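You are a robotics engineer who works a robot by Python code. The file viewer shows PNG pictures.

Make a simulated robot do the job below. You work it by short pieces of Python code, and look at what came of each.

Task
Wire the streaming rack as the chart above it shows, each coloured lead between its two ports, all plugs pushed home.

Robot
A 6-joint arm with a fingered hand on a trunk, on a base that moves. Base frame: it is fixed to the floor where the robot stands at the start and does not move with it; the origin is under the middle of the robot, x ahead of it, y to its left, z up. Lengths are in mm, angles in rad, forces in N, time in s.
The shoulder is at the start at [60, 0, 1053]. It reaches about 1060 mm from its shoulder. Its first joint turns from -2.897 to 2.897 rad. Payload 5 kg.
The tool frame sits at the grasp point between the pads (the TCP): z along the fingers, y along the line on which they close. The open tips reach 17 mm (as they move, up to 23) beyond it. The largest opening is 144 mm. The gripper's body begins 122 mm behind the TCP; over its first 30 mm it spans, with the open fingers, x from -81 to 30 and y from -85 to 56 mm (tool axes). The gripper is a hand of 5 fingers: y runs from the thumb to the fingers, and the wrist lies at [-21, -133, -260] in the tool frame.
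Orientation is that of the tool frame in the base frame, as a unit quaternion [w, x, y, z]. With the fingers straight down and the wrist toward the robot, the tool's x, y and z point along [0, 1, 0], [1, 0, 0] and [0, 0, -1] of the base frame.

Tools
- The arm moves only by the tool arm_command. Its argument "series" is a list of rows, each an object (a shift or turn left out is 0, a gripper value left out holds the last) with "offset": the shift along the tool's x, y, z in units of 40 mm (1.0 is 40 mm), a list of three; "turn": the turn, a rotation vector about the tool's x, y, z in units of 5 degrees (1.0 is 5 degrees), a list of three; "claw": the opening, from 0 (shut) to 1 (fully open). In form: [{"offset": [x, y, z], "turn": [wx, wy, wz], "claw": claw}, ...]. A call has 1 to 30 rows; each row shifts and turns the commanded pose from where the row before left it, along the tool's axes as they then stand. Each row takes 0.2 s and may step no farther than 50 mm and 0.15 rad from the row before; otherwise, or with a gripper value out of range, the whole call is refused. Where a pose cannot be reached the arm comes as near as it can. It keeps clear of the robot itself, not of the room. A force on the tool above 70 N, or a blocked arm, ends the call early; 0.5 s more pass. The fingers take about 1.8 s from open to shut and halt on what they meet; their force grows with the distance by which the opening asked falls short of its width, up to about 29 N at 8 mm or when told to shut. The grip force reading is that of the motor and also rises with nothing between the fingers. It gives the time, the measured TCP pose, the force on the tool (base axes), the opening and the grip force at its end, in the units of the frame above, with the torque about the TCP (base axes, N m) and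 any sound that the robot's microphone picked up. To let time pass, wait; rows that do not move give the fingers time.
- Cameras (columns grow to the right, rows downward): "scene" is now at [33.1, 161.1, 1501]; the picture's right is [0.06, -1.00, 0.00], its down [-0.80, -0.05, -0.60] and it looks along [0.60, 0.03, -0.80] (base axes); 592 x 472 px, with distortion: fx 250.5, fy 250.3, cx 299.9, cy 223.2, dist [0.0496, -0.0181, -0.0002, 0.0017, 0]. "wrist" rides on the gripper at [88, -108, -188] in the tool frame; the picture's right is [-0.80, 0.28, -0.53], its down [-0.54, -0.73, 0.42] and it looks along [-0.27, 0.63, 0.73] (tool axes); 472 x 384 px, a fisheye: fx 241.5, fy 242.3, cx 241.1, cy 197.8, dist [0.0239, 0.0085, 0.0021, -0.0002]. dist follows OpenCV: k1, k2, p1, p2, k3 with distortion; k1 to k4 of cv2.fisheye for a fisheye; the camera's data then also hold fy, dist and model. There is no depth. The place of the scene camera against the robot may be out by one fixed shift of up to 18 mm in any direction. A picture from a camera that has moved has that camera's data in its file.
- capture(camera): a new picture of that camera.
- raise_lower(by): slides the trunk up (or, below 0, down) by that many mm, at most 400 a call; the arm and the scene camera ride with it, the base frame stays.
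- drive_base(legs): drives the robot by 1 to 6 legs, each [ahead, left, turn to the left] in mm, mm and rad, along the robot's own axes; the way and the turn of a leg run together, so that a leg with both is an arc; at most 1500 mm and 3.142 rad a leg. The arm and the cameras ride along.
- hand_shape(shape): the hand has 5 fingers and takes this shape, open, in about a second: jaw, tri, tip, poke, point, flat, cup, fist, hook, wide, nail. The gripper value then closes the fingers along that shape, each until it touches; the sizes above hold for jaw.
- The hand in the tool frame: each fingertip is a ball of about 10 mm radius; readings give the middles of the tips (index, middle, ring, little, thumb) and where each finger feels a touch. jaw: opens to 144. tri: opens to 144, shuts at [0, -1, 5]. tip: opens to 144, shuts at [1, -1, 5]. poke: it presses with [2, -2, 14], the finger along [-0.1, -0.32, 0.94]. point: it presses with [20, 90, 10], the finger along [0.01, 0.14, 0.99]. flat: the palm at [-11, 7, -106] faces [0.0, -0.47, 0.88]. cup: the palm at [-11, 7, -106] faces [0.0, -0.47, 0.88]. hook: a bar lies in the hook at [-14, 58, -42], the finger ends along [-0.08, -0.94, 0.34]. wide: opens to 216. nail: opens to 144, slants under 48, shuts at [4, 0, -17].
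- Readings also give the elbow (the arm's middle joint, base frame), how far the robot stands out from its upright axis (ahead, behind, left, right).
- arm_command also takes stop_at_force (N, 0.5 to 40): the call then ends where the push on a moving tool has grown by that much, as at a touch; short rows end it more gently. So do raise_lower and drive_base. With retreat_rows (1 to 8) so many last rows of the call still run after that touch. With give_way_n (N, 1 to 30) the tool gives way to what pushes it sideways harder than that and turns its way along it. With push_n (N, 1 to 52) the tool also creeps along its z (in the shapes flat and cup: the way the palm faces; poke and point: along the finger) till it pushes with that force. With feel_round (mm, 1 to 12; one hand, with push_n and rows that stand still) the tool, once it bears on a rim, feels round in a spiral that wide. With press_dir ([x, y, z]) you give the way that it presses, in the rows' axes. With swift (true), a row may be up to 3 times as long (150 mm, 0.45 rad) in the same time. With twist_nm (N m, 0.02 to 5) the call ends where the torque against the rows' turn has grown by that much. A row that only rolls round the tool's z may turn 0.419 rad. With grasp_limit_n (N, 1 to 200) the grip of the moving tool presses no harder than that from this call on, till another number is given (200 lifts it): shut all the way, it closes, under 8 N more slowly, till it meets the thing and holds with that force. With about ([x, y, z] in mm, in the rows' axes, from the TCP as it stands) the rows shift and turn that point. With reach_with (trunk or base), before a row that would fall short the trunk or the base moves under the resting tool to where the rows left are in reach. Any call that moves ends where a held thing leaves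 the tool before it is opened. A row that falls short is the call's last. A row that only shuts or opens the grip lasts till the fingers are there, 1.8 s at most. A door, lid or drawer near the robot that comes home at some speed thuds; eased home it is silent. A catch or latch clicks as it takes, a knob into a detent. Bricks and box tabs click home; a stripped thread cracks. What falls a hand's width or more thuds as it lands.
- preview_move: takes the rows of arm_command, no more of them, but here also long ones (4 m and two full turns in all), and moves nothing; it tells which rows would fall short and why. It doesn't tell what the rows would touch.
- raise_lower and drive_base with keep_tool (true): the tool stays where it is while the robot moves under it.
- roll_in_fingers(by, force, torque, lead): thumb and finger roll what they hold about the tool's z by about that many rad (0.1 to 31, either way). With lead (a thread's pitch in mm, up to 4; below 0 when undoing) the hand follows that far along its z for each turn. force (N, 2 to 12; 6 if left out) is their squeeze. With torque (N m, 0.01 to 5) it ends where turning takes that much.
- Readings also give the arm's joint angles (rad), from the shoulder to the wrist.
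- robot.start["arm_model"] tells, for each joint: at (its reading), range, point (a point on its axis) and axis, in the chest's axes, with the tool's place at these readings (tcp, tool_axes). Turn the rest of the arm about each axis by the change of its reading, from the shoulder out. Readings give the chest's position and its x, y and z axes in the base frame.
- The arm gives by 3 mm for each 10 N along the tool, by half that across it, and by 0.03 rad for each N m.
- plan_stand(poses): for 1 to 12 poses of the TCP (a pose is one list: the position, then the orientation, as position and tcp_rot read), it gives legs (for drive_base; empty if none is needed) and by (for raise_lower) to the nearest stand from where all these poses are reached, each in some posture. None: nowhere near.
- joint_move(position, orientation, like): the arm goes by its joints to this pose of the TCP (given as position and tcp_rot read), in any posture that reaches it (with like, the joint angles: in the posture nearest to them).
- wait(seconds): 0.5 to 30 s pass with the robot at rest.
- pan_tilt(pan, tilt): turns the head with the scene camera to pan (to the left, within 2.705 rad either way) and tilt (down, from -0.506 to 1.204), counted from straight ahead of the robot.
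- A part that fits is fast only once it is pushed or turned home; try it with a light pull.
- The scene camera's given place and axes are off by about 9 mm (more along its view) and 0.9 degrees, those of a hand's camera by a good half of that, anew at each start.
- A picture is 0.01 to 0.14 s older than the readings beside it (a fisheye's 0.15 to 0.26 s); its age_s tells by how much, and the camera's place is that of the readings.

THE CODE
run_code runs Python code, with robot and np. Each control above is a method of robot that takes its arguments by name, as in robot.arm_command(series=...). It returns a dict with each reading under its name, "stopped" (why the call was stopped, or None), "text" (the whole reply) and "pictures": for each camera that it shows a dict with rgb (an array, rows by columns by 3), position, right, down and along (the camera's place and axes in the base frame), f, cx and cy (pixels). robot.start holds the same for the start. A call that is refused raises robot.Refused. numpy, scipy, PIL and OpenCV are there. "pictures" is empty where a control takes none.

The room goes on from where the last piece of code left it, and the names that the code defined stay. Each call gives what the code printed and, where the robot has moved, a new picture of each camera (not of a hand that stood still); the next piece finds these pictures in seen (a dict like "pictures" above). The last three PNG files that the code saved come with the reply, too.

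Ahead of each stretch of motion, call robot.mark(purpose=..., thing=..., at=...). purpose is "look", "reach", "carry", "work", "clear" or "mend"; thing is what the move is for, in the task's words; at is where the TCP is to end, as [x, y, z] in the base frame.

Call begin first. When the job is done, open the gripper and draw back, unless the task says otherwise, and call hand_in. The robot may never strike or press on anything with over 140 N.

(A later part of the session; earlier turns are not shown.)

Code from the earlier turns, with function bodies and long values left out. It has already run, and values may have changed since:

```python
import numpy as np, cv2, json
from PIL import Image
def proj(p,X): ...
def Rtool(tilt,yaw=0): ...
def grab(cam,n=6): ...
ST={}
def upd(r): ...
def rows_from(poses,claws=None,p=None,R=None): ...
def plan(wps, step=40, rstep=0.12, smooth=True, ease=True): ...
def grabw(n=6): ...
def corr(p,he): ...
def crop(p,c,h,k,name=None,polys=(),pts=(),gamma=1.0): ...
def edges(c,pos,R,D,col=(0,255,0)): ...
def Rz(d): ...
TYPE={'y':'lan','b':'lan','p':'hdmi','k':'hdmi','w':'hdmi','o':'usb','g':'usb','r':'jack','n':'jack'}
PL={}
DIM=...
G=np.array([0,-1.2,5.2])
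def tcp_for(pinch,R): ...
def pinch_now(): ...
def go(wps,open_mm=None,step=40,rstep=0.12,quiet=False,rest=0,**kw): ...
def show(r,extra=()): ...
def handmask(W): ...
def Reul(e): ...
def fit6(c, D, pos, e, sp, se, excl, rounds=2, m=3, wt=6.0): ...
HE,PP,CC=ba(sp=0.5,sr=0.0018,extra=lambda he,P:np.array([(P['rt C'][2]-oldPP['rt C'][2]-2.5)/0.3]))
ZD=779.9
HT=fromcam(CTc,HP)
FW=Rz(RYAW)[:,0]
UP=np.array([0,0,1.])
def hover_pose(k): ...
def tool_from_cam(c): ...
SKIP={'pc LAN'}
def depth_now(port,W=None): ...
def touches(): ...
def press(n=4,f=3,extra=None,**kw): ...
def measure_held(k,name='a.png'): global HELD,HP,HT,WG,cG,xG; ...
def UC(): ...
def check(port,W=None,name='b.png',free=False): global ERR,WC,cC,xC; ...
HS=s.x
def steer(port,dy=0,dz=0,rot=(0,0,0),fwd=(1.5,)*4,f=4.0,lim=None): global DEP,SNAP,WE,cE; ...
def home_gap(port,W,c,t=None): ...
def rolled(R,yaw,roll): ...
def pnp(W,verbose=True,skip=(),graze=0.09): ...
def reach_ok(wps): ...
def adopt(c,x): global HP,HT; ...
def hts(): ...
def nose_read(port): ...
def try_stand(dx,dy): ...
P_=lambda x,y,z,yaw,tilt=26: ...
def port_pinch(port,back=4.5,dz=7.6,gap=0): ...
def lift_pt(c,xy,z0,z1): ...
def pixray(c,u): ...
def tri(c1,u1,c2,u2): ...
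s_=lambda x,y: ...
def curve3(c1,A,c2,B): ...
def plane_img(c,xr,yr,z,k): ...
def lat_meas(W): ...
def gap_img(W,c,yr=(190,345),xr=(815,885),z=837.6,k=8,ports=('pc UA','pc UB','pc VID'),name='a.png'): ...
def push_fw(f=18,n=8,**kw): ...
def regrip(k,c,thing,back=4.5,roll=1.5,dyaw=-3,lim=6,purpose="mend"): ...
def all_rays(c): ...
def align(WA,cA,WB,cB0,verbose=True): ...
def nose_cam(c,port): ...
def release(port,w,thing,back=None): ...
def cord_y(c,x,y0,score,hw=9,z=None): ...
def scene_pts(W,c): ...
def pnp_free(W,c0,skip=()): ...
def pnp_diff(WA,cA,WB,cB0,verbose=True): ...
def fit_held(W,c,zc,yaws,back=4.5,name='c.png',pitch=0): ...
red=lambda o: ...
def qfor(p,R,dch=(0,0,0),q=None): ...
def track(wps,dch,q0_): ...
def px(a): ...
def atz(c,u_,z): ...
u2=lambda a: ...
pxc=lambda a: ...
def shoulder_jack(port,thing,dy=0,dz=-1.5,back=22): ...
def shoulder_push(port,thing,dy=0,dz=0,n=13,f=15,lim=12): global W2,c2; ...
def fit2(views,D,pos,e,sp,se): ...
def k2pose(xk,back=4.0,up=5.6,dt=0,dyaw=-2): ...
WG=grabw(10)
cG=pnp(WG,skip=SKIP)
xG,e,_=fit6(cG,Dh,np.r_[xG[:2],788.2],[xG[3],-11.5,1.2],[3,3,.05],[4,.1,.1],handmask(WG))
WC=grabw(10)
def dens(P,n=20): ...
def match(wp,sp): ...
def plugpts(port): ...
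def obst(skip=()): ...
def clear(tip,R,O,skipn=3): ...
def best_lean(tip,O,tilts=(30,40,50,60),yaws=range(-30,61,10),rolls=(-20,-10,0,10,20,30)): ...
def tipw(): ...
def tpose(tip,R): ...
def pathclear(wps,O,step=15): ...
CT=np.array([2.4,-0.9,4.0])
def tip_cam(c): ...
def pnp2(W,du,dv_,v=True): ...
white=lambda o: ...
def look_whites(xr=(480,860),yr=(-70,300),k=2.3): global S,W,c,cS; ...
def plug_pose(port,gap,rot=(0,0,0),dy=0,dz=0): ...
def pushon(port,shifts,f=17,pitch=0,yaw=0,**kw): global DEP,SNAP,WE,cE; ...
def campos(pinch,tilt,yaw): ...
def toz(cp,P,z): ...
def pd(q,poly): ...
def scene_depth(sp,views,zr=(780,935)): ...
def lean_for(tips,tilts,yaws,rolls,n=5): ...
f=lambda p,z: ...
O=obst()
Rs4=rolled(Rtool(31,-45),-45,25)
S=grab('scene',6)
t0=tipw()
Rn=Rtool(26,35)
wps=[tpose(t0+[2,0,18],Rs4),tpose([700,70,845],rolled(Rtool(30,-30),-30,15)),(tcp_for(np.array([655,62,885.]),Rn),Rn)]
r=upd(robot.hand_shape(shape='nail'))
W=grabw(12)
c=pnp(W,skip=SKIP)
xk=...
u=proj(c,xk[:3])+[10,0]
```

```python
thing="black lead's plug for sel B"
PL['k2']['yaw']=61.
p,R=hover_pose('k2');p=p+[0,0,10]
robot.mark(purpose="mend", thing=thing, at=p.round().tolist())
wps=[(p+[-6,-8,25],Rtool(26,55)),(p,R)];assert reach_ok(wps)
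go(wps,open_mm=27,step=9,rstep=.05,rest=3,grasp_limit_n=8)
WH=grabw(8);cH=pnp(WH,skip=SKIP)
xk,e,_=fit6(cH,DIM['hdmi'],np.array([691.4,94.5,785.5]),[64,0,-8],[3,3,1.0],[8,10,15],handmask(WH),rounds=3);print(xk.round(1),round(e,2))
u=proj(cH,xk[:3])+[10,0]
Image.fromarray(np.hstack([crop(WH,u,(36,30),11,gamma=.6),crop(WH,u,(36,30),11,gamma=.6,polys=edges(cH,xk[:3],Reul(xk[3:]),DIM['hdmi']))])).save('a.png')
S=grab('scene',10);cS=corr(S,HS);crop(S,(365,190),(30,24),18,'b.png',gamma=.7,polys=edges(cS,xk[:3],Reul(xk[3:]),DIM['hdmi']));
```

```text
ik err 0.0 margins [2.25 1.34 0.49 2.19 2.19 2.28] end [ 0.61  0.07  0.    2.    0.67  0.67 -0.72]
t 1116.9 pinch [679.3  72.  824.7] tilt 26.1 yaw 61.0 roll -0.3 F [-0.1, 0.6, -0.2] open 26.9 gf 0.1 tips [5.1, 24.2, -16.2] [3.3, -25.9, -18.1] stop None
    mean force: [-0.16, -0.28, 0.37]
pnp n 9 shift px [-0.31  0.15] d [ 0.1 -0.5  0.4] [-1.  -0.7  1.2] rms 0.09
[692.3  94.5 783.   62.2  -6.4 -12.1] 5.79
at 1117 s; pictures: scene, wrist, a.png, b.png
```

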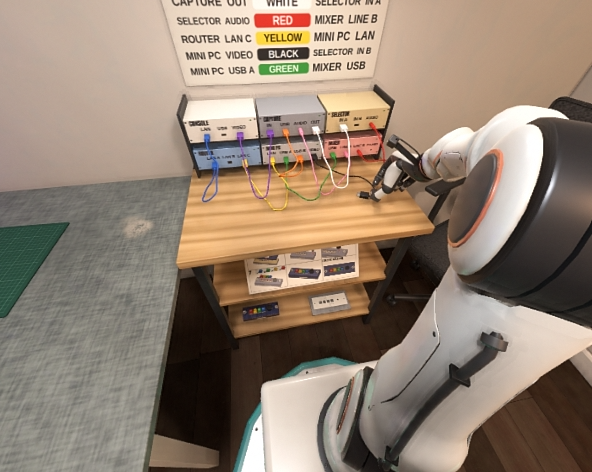

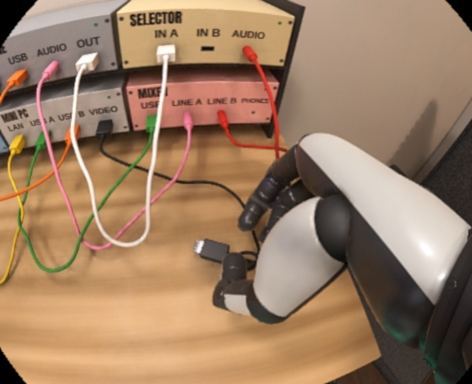

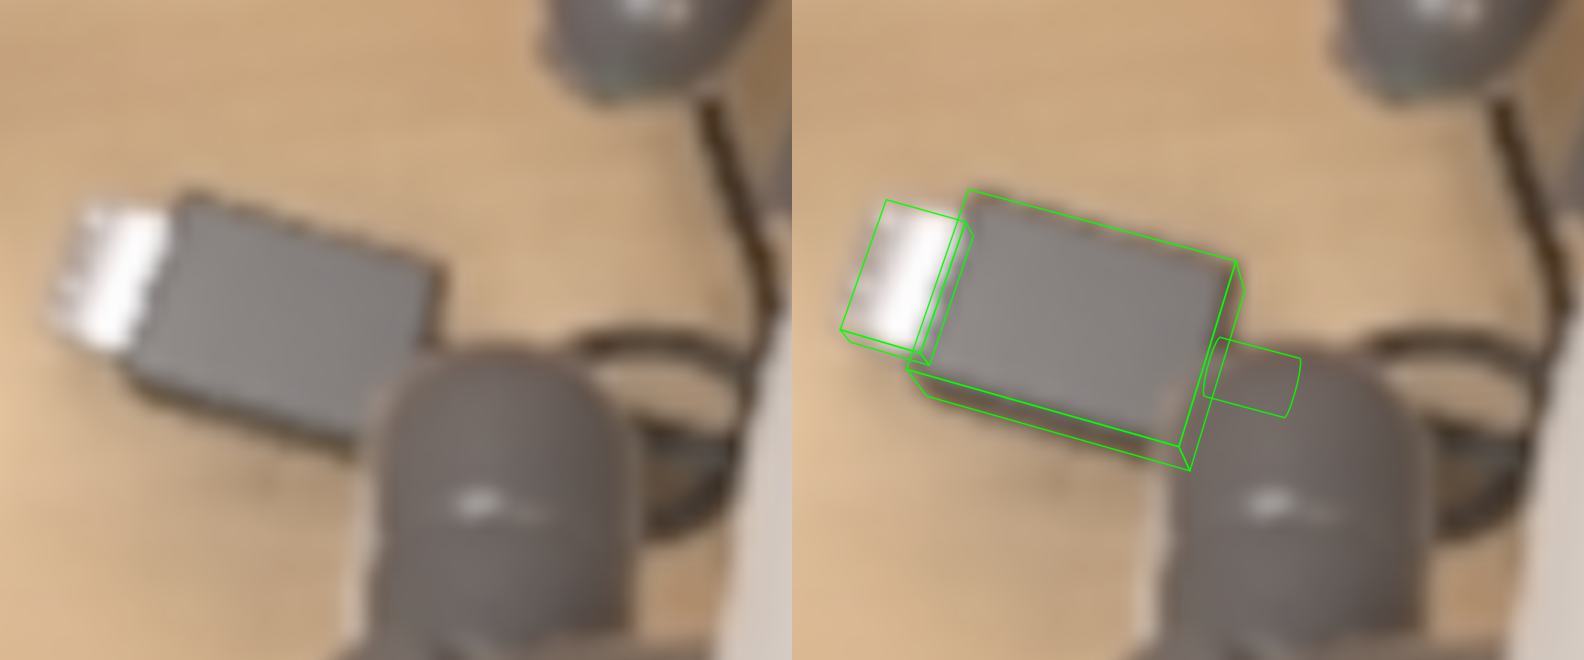

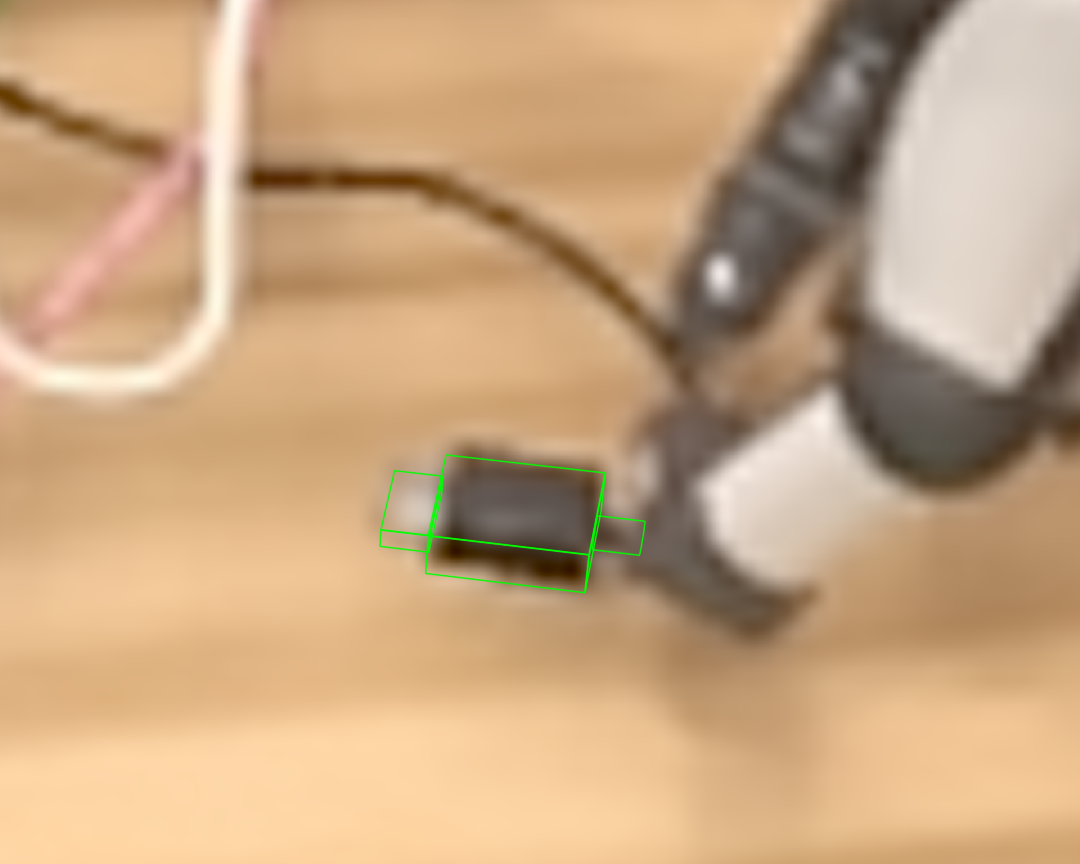

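```python
yw=60.;ctr=np.array([690.7,95.0]);g=np.r_[ctr+Rz(yw)[:2,:2]@[-6.3,0.3],793.3]
Rg=rolled(Rtool(26,yw),yw,-3)
ST['p'],ST['R']=tool_from_cam(cH)
poses=plan([(tcp_for(g+[0,0,15],Rg),Rg)],9,.1);p1=poses[-1][0];poses+=[(p1-[0,0,d],Rg) for d in (4,8,11,13.5,15,15,15)]
assert reach_ok([poses[-1]])
r=upd(robot.arm_command(series=rows_from(poses),stop_at_force=3.0));show(r)
W=grabw(6);c=pnp(W,skip=SKIP);pt,Rt=tool_from_cam(c);print('pinch cam',(pt+Rt@G).round(1),'aim',g.round(1))
xk,e,_=fit6(c,DIM['hdmi'],np.r_[ctr,787],[62,-5,-10],[3,3,.3],[8,10,15],handmask(W),rounds=3);print(xk.round(1),round(e,2))
u=UC();Image.fromarray(np.hstack([crop(W,u,(32,28),10,gamma=.6),crop(W,u,(32,28),10,gamma=.6,polys=edges(c,xk[:3],Reul(xk[3:]),DIM['hdmi']))])).save('a.png')
```

```text
ik err 0.0 margins [2.3  1.54 0.47 1.94 2.35 2.12] end [ 0.56  0.07  0.    2.1   0.92  0.51 -0.88]
t 1119.5 pinch [687.   89.1 794.1] tilt 26.0 yaw 60.3 roll 3.0 F [1.2, 0.6, 1.9] open 26.8 gf 0.2 tips [5.1, 24.2, -16.2] [3.3, -25.9, -18.1] stop None
    mean force: [0.21, 0.19, 2.3]
    touch: [-, -, -, -, [-4.2, -27.7, -7.4]]
pnp n 7 shift px [1.25 0.41] d [-1.2 -0.5 -0.1] [ 1.1 -0.8 -1.4] rms 0.08
pinch cam [687.6  89.5 793.6] aim [687.3  89.7 793.3]
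[691.4  95.5 787.   57.3   3.5  -9.2] 6.15
at 1120 s; pictures: scene, wrist, a.png
```

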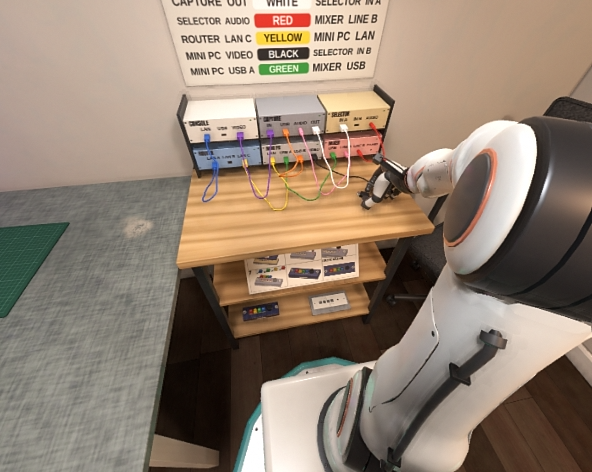

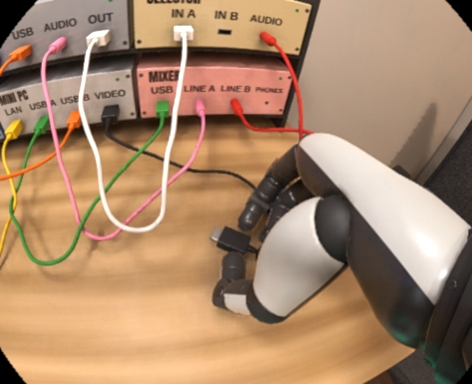

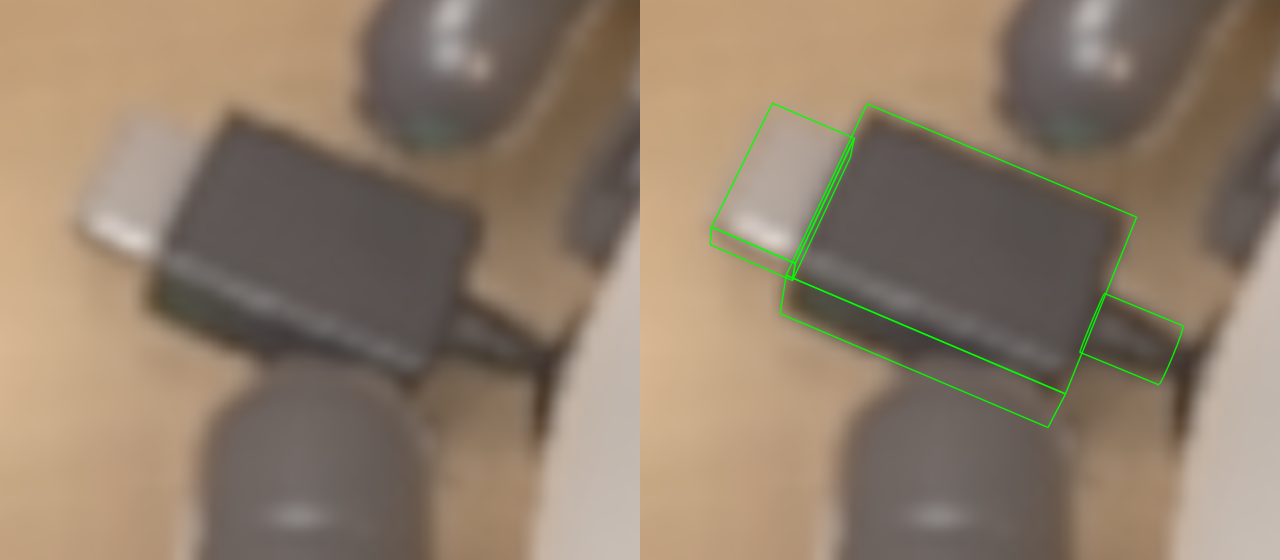

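```python
r=press(6,f=2.5,extra={'claw':0.0},grasp_limit_n=8);touches();print(hts())
PL['k2']={'pos':np.r_[xk[:2],ZD+5.15],'yaw':62.}
measure_held('k2',name='c.png')
for z in (785.1,786.5):
    x,e,_=fit6(cG,DIM['hdmi'],np.r_[xG[:2],z],[xG[3],0,-3],[3,3,.1],[8,10,15],handmask(WG),rounds=3);print(x.round(1),round(e,2))
```

```text
t 1122.5 pinch [686.   88.9 792.1] tilt 26.0 yaw 60.3 roll 3.0 F [0.3, 1.2, 2.7] open 14.7 gf 8.1 tips [3.3, 16.2, -15.6] [2.8, -20.0, -17.5] stop None
    mean force: [-0.9, 0.29, 2.95]
    torque: [0.0, 0.03, -0.01]
    touch: [[3.7, 9.4, -16.0], -, -, -, [1.3, -14.6, -14.4]]
   index [695.   85.2 791.8]
   thumb [673.6  95.7 788. ]
[np.float64(16.0), np.float64(13.5)]
pnp n 7 shift px [1.73 0.08] d [-1.7 -0.3  0.1] [ 0.2 -1.9 -0.6] rms 0.09
held [690.4  94.9 785.1  60.2  -0.   -0. ] rms 6.5 in tool [ 5.8 -1.  -7.1] yaw vs hand -0.2
[690.5  94.8 785.1  59.   -1.4  -8. ] 6.09
[689.7  95.1 786.5  59.3  -0.7  -8. ] 6.04
at 1123 s; pictures: scene, wrist, c.png
```

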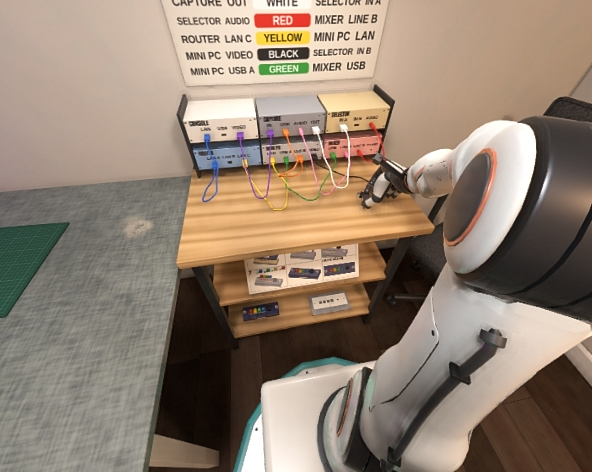

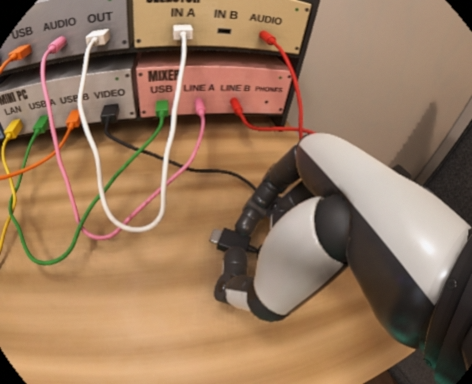

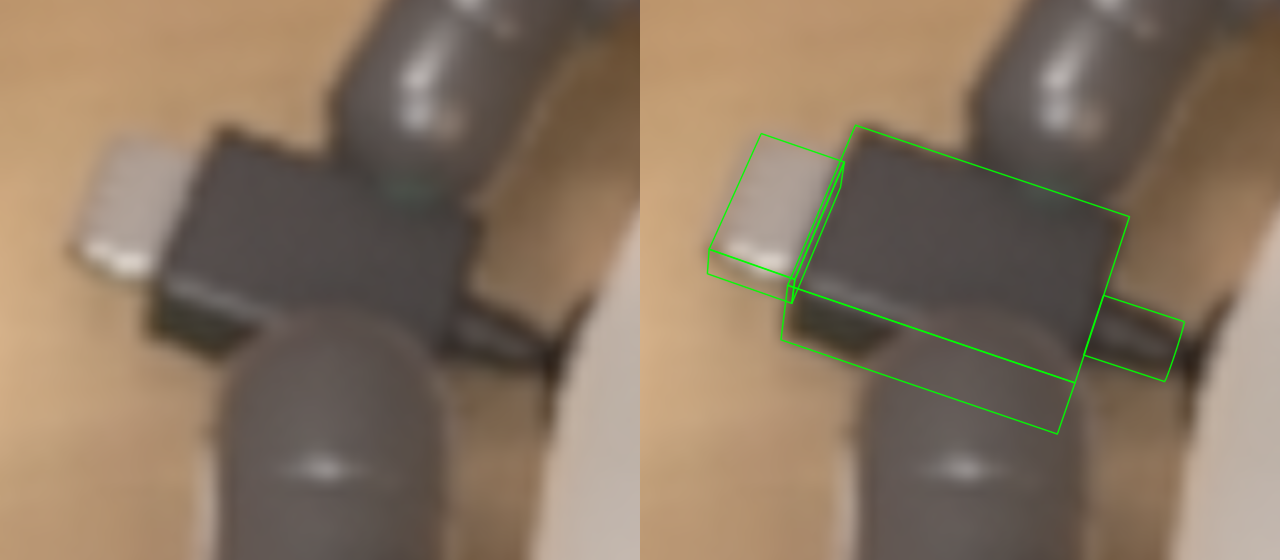

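```python
adopt(cG,np.array([690.3,94.9,785.6,60,-0.5,-3.]));print(HT[0].round(1))
pA,RA=plug_pose('sel B',16,(-1,-7,1.0),0,3)
R0_=ST['R'].copy();p0=pinch_now()
def pw(p,yaw,t=26): R=Rtool(t,yaw);return (tcp_for(np.array(p,float),R),R)
wps=[(tcp_for(p0+[0,-1,10],R0_),R0_),(tcp_for(p0+[0,-3,26],R0_),R0_),pw([692,80,862],38),pw([735,82,905],14,24),pw([785,86,938],2,21),(pA-FW*18+UP*2,RA),(pA,RA)]
assert reach_ok(wps)
robot.mark(purpose="mend",thing="black lead's plug back to sel B",at=pA.round().tolist())
go(wps,step=20,rest=3);print(hts())
check('sel B');print(nose_read('sel B'))
```

```text
[ 5.9 -1.1 -7.7]
ik err 0.0 margins [2.29 1.41 0.5  1.82 1.46 1.57] end [ 0.11  0.42  0.    1.21 -1.04  1.4   1.32]
t 1126.5 pinch [831.1  86.  942.4] tilt 19.9 yaw 0.0 roll -0.9 F [0.4, 0.3, -0.6] open 13.5 gf 3.6 tips [4.0, 17.4, -14.6] [2.8, -20.0, -17.5] stop None
    mean force: [0.37, 0.14, 0.06]
    touch: [[4.6, 8.6, -15.1], -, -, -, [3.8, -10.3, -16.6]]
[np.float64(15.6), np.float64(16.6)]
pnp n 5 shift px [0.77 0.93] d [-0.8 -0.2  0. ] [2.8 0.1 0.9] rms 0.25
nose rigid [-14.7   1.6   3.2] [-1.3 -6.7  0.6]  refit [-14.5   1.8   3.2] [-1.9 -6.1  0.8] rms 4.9
[-15.95734347   0.91640789   3.42576372]
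at 1127 s; pictures: scene, wrist, b.png
```

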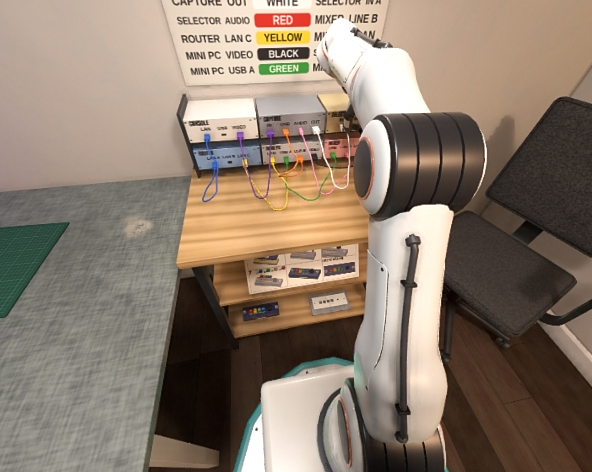

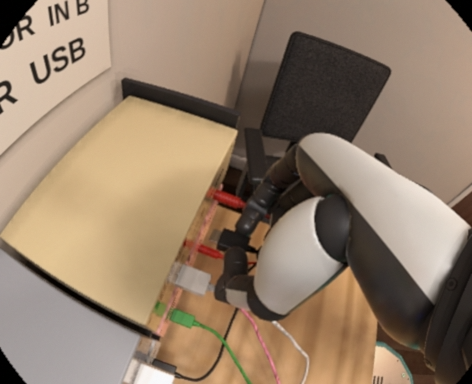

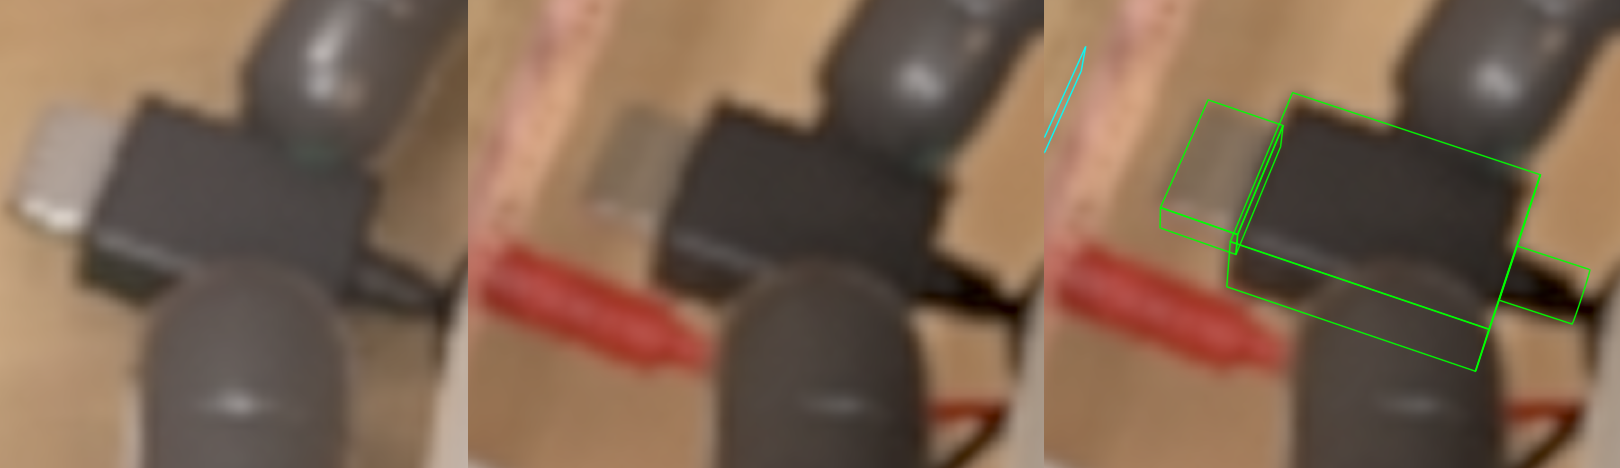

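```python
import inspect
robot.mark(purpose="carry",thing="black lead's plug to selector port B",at=(ST['p']+FW*11+[0,-1.3,-3.2]).round().tolist())
steer('sel B',dy=-1.3,dz=-3.2,rot=(0,0,0.3),fwd=(2,3,3,2,0.6,.01,.01,.01),f=4.5)
print(check('sel B'),nose_read('sel B').round(1),pinch_now().round(1))
```

```text
t 1128.3 pinch [842.3  84.3 939.1] tilt 19.8 yaw 0.0 roll -1.4 F [0.6, -0.1, -0.1] open 13.5 gf 3.5 tips [4.0, 17.4, -14.6] [2.8, -20.0, -17.5] stop None
    mean force: [-0.27, 0.09, -0.26]
    torque: [-0.02, -0.03, 0.01]
    touch: [[3.5, 8.9, -15.2], -, -, -, [3.0, -10.6, -16.8]]
nose [-3.7 -0.3 -0.6] snap False
pnp n 6 shift px [ 0.46 -0.08] d [-0.3  0.2  0.1] [ 0.2 -0.5  0.4] rms 0.25
nose rigid [-3.8 -0.1 -0.6] [-1.2 -6.7  1.2]  refit [-3.6 -0.2 -0.7] [-2.  -6.1  1.2] rms 5.1
[-3.55440437 -0.18381868 -0.62022281] [-4.9 -1.   0.1] [842.3  84.3 939.1]
at 1128 s; pictures: scene, wrist, b.png
```

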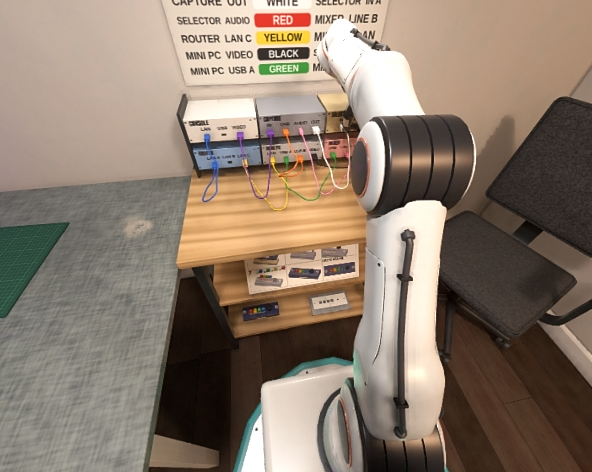

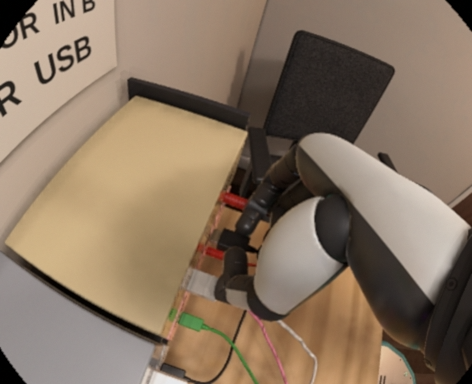

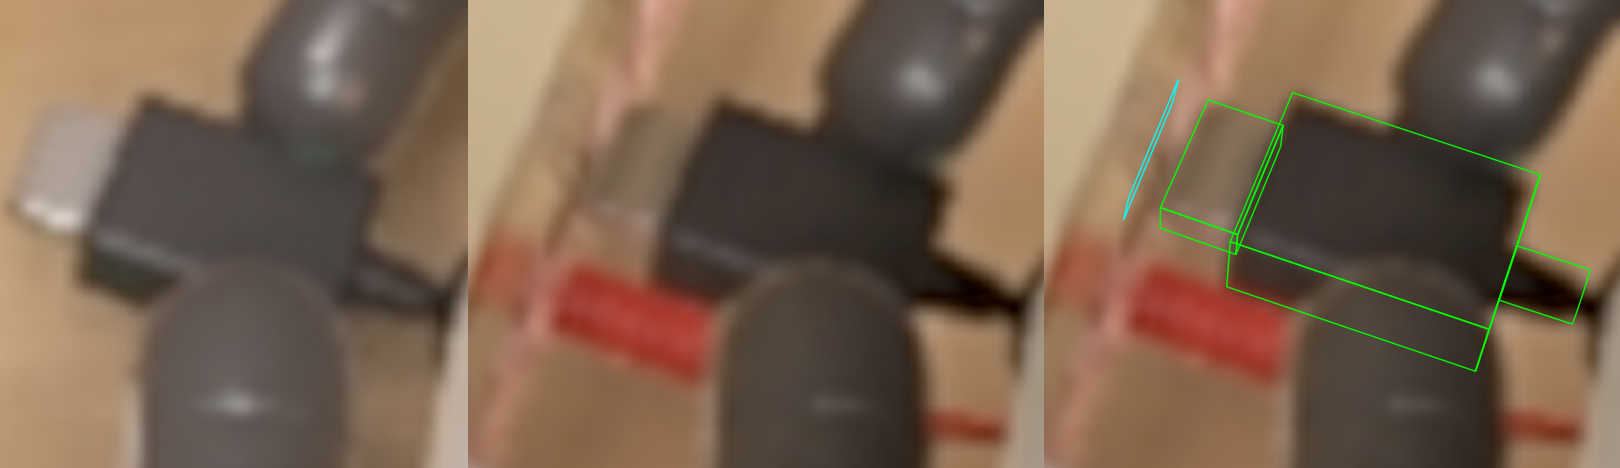

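```python
robot.mark(purpose="work",thing="black lead's plug into selector port B",at=(ST['p']+FW*12).round().tolist())
steer('sel B',dy=0.3,dz=0.0,rot=(0,0,0),fwd=(0.5,1,1,1.2,1.2,1,0.8,0.5,.01,.01),f=6)
print(nose_read('sel B').round(1),pinch_now().round(1))
```

```text
t 1130.5 pinch [847.4  85.  940.5] tilt 19.9 yaw 0.1 roll -1.5 F [-2.2, -0.4, 1.3] open 14.6 gf 8.4 tips [3.6, 16.8, -15.6] [3.1, -18.6, -18.4] stop None
    mean force: [-3.48, -0.56, 2.21]
    torque: [0.05, -0.06, 0.06]
    touch: [[4.8, 10.4, -16.0], -, -, -, [0.3, -15.9, -15.4]]
nose [0.4 0.6 1.3] snap False
[ 0.3 -0.2  1.5] [847.4  85.  940.5]
at 1131 s; pictures: scene, wrist, b.png
```

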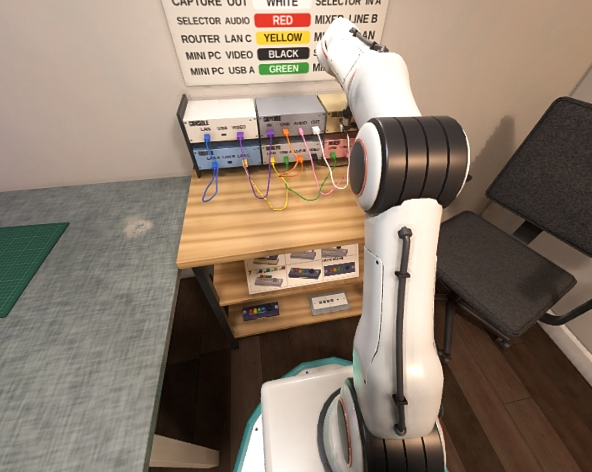

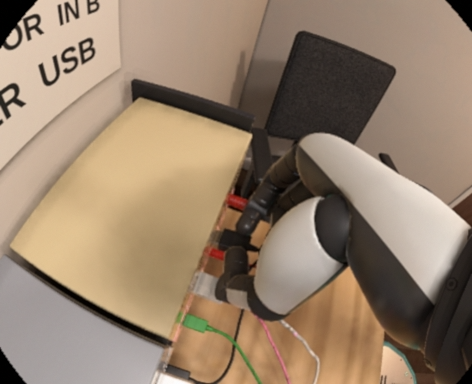

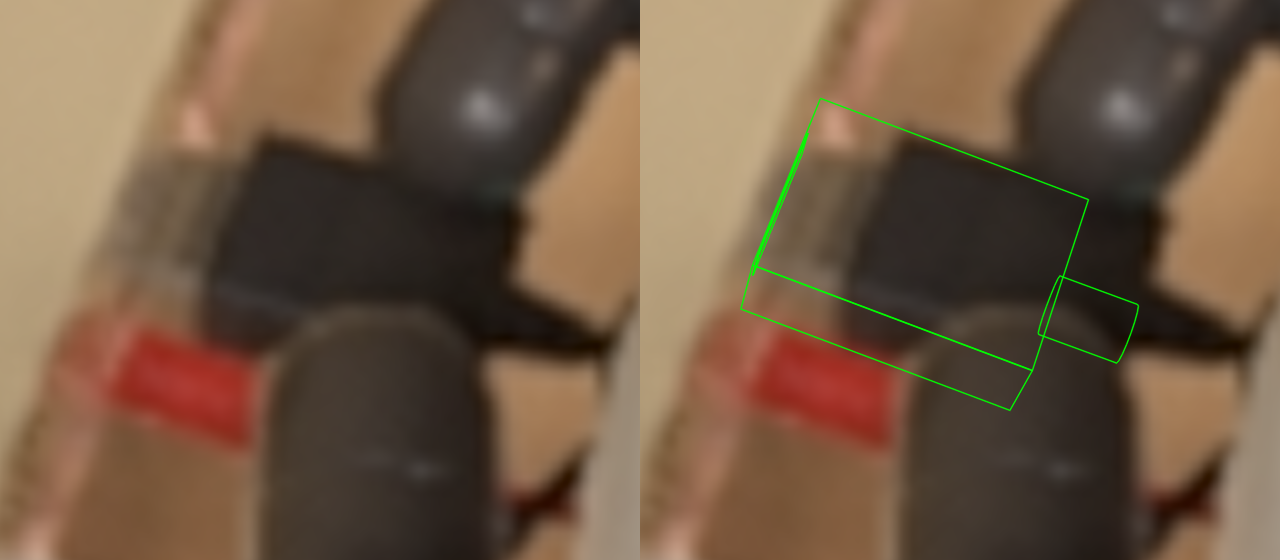

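```python
print(check('sel B'),nose_read('sel B').round(1),pinch_now().round(1))
print(DIM[TYPE['k']],DIM[TYPE['r']])
print(ST['r']['text'])
print(hts())
Image.fromarray(crop(WC,UC()+[0,10],(70,70),7,gamma=.7)).save('c.png')
```

```text
pnp: too few
nose rigid [0.4 0.6 1.3] [-1.2 -6.6  1.4]  refit [-0.2  1.3  1.3] [ 1.3 -6.3  1.7] rms 4.8
[-0.19370503  1.10359719  1.32589245] [ 0.3 -0.2  1.5] [847.4  85.  940.5]
{'L': 27.5, 'W': 19, 'H': 10.3, 'l': 8.5, 'w': 14, 'h': 4.5, 'lr': 8, 'dr': 6} {'L': 28, 'W': 10.6, 'H': 10.6, 'l': 12.5, 'w': 3.5, 'h': 3.5, 'lr': 8, 'dr': 5.5, 'round': True}
time: 1130.5
position: [850.5, 85.2, 923.2]
tcp_rot: [-0.013, 0.985, -0.001, 0.173]
contact_force: [-2.2, -0.4, 1.3]
mean force: [-3.48, -0.56, 2.21]
torque: [0.05, -0.06, 0.06]
opening: 14.6
grasp_force: 8.4
shape: nail
fingertips: [[3.6, 16.8, -15.6], [-12.3, -3.2, -82.6], [-35.8, -5.6, -92.6], [-51.6, -8.7, -100.0], [3.1, -18.6, -18.4]]
touch: [[4.8, 10.4, -16.0], -, -, -, [0.3, -15.9, -15.4]]
joint angles: [0.11, 0.469, 0.0, 1.141, -1.037, 1.419, 1.316]
elbow: [331.1, 254.6, 1142.0]
joints allow a turn about the tool's z of: [0.524, -1.047]
trunk travel left (down, up): [-253.0, 337.0]
robot x, y, heading: [76.3, 273.3, 0.001]
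stands out: [801.0, 319.0, 319.0, 319.0]
chest position: [78.9, 276.2, 843.1]
chest axes: [[1.0, 0.0045, -0.001], [-0.0045, 1.0, -0.0001], [0.001, 0.0001, 1.0]]
head pan, tilt: [-0.178, 0.798]
[np.float64(16.5), np.float64(14.0)]
at 1131 s; pictures: b.png, c.png
```

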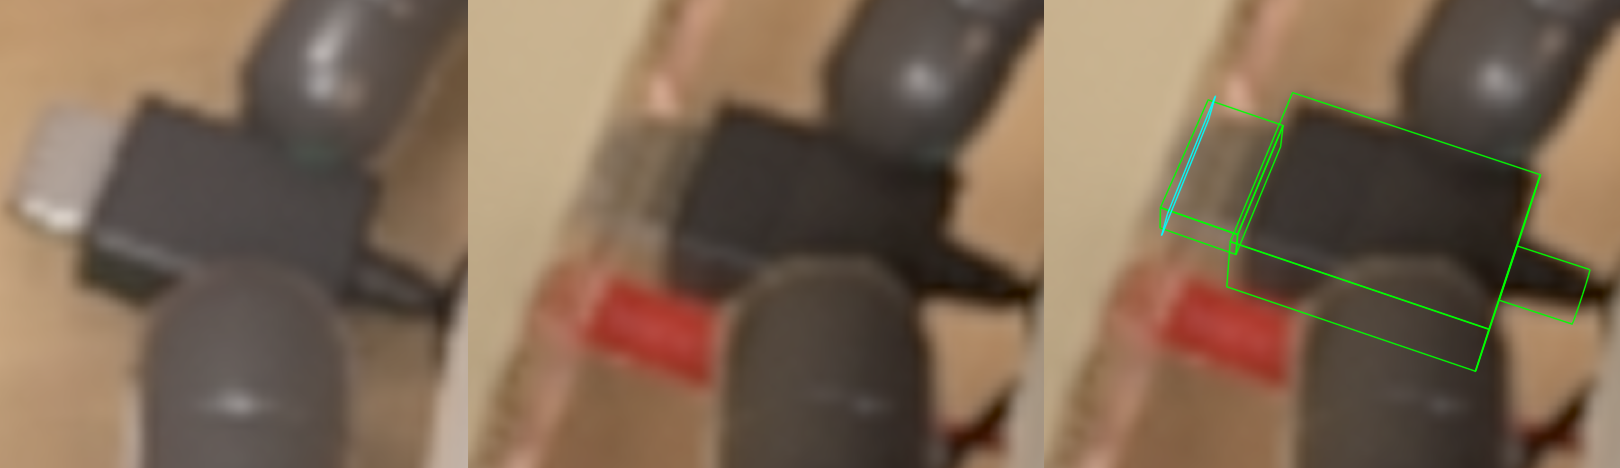

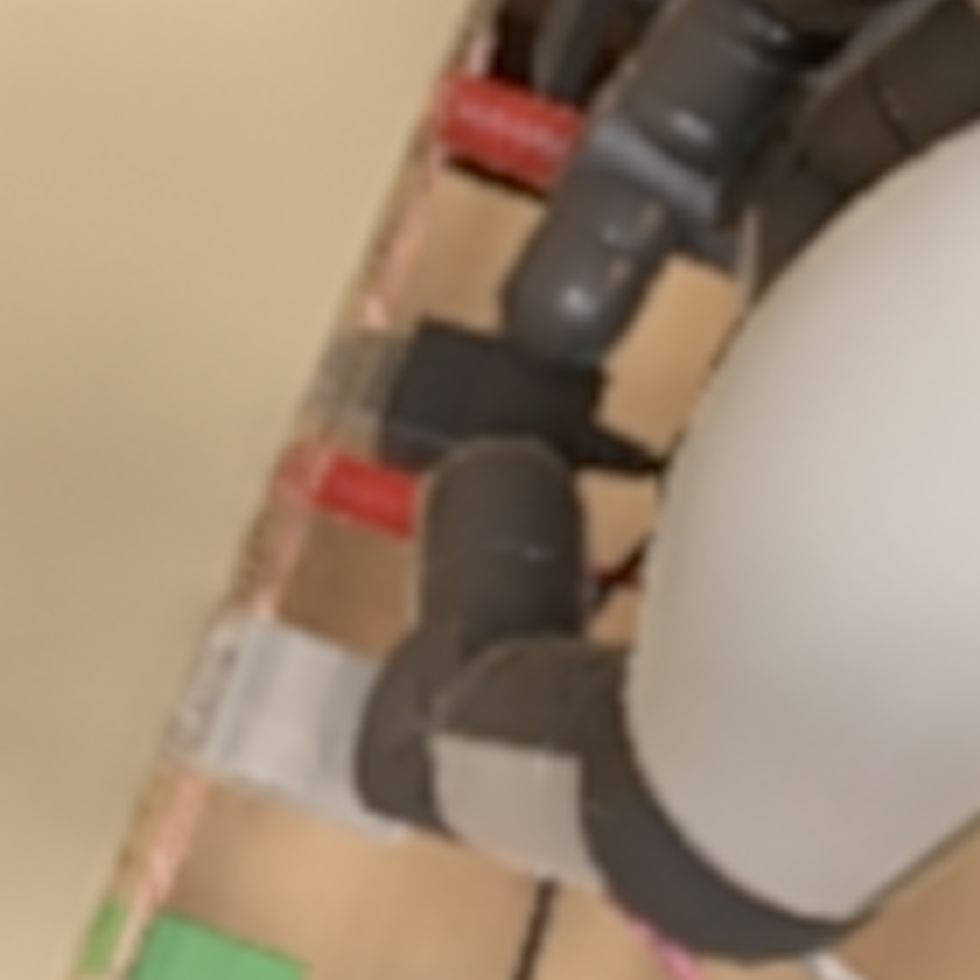

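```python
steer('sel B',dy=-0.8,dz=-1.6,rot=(0,-1.5,1.4),fwd=(-2.2,.01,.01,.01),f=6)
print(check('sel B'),nose_read('sel B').round(1),pinch_now().round(1),hts())
```

```text
t 1131.5 pinch [845.5  84.8 939.3] tilt 18.2 yaw 0.1 roll -2.9 F [-0.2, 0.9, 2.0] open 14.5 gf 8.0 tips [3.7, 15.1, -16.0] [3.7, -19.1, -17.3] stop None
    mean force: [0.41, 0.53, 2.44]
    torque: [-0.07, 0.01, 0.01]
    touch: [[4.4, 9.5, -16.2], -, -, -, [2.3, -14.2, -15.2]]
nose [ 0.2  0.5 -1.1] snap False
pnp n 3 shift px [0.7  0.68] d [-1.1 -0.2  0.2] [ 1.2 -0.3 -0.3] rms 0.32
nose rigid [ 0.2  0.5 -1.1] [-0.9 -8.3  2.7]  refit [ 0.5 -0.4 -0.9] [-1.8 -7.6  3. ] rms 4.6
[ 0.53774277 -0.09034009 -1.10819601] [-1.9 -0.1 -0.5] [845.5  84.8 939.3] [np.float64(16.5), np.float64(14.7)]
at 1132 s; pictures: scene, wrist, b.png
```

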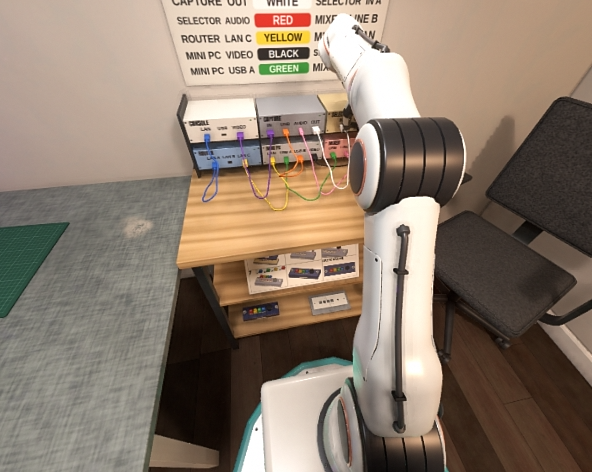

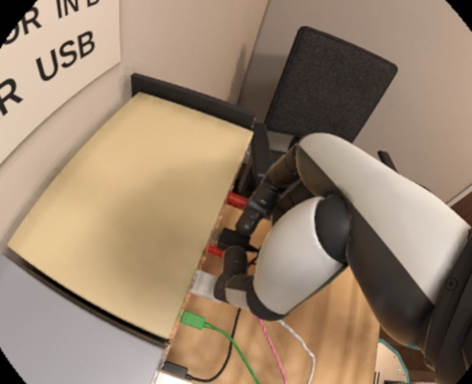

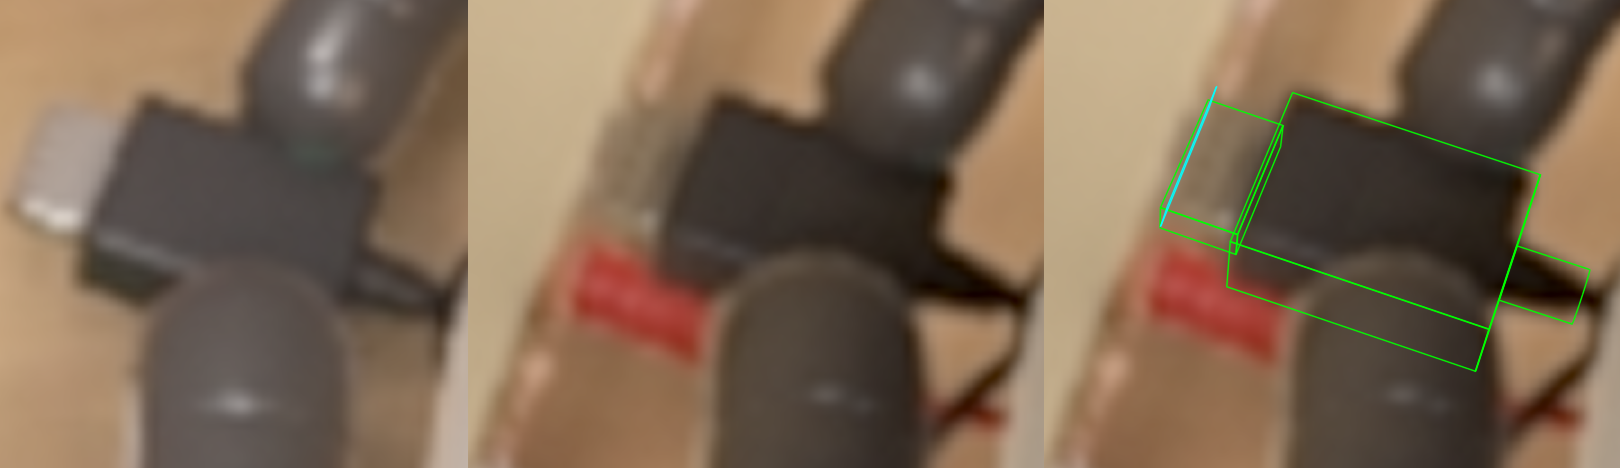

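```python
steer('sel B',dy=0,dz=0.0,rot=(0,0,0),fwd=(0.8,1,1,1,1,0.8,0.5,.01,.01),f=6)
print(nose_read('sel B').round(1),pinch_now().round(1),hts())
```

```text
t 1132.9 pinch [847.8  84.6 939.9] tilt 18.2 yaw 0.1 roll -2.8 F [-3.1, 1.1, 4.3] open 14.6 gf 7.6 tips [3.7, 15.1, -16.0] [3.2, -18.9, -18.1] stop stopped in row 4: the force on the tool changed by as much as was asked; the commanded pose now lies on the row's line, as far along as the tool got
    torque: [-0.12, -0.03, -0.06]
    touch: [[2.7, 8.7, -15.5], -, -, -, [3.5, -11.5, -15.6]]
    stopped in row 4: the force on the tool changed by as much as was asked; the commanded pose now lies on the row's line, as far along as the tool got
nose [ 1.4 -1.   1.2] snap False
[ 0.4 -0.5  0.1] [847.8  84.6 939.9] [np.float64(15.1), np.float64(15.6)]
at 1133 s; pictures: scene, wrist, b.png
```

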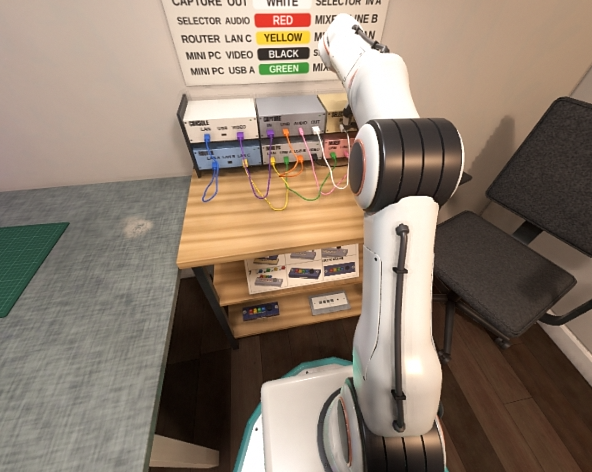

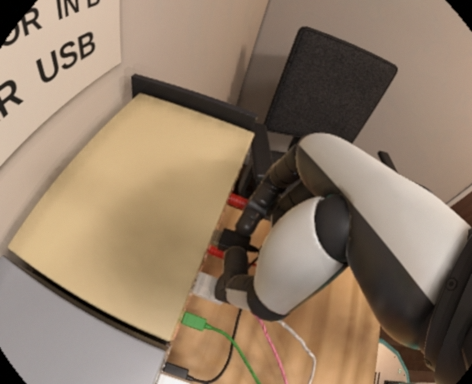

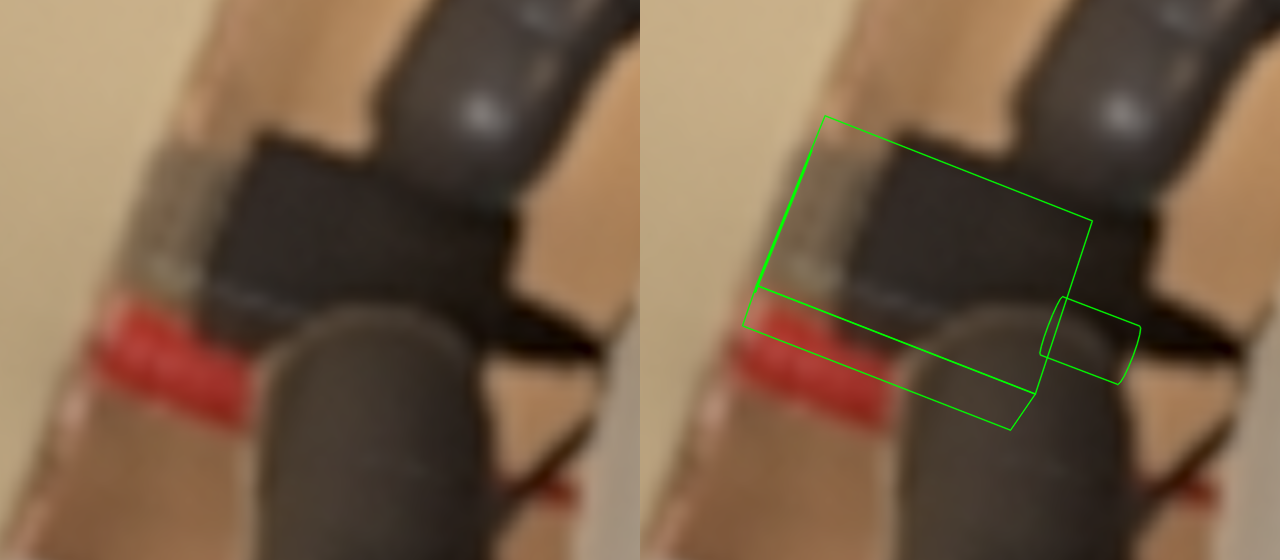

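```python
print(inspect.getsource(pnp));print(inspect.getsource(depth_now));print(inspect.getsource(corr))
print(check('sel B',grabw(8)),nose_read('sel B').round(1))
Image.fromarray(crop(WC,UC()+[-16,0],(40,50),11,gamma=.8)).save('c.png')
```

```text
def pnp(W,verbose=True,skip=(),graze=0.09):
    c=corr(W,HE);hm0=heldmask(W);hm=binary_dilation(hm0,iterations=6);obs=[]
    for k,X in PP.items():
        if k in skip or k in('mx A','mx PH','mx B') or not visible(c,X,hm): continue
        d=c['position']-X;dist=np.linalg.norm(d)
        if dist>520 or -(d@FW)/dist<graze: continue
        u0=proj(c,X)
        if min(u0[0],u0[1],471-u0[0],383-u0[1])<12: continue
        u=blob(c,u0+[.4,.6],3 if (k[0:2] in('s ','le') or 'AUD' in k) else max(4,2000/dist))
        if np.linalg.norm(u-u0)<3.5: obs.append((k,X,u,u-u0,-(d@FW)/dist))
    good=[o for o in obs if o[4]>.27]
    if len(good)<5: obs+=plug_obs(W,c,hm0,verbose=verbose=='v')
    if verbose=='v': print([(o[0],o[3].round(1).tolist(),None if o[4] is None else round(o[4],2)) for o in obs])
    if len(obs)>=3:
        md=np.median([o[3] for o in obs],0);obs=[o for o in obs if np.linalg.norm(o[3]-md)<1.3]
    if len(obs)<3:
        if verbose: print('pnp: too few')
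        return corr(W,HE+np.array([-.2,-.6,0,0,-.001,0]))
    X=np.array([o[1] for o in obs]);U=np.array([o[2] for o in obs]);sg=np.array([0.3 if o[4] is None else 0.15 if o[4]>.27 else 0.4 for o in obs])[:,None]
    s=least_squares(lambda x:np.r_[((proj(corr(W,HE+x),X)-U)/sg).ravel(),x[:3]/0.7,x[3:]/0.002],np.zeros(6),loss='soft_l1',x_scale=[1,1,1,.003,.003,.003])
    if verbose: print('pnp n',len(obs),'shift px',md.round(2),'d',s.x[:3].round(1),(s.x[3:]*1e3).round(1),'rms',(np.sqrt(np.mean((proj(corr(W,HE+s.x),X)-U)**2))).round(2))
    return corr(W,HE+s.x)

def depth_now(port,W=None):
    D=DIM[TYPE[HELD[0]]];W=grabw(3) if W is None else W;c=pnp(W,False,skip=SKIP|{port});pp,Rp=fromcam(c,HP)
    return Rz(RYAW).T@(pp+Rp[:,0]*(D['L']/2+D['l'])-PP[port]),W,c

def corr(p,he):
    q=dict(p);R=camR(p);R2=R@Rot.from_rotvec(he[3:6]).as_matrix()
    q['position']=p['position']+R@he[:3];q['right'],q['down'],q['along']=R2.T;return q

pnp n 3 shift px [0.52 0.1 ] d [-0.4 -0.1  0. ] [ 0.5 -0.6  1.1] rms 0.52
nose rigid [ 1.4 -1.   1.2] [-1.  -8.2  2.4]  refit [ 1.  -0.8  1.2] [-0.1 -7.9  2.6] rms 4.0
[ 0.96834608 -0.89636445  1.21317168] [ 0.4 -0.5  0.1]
at 1133 s; pictures: b.png, c.png
```

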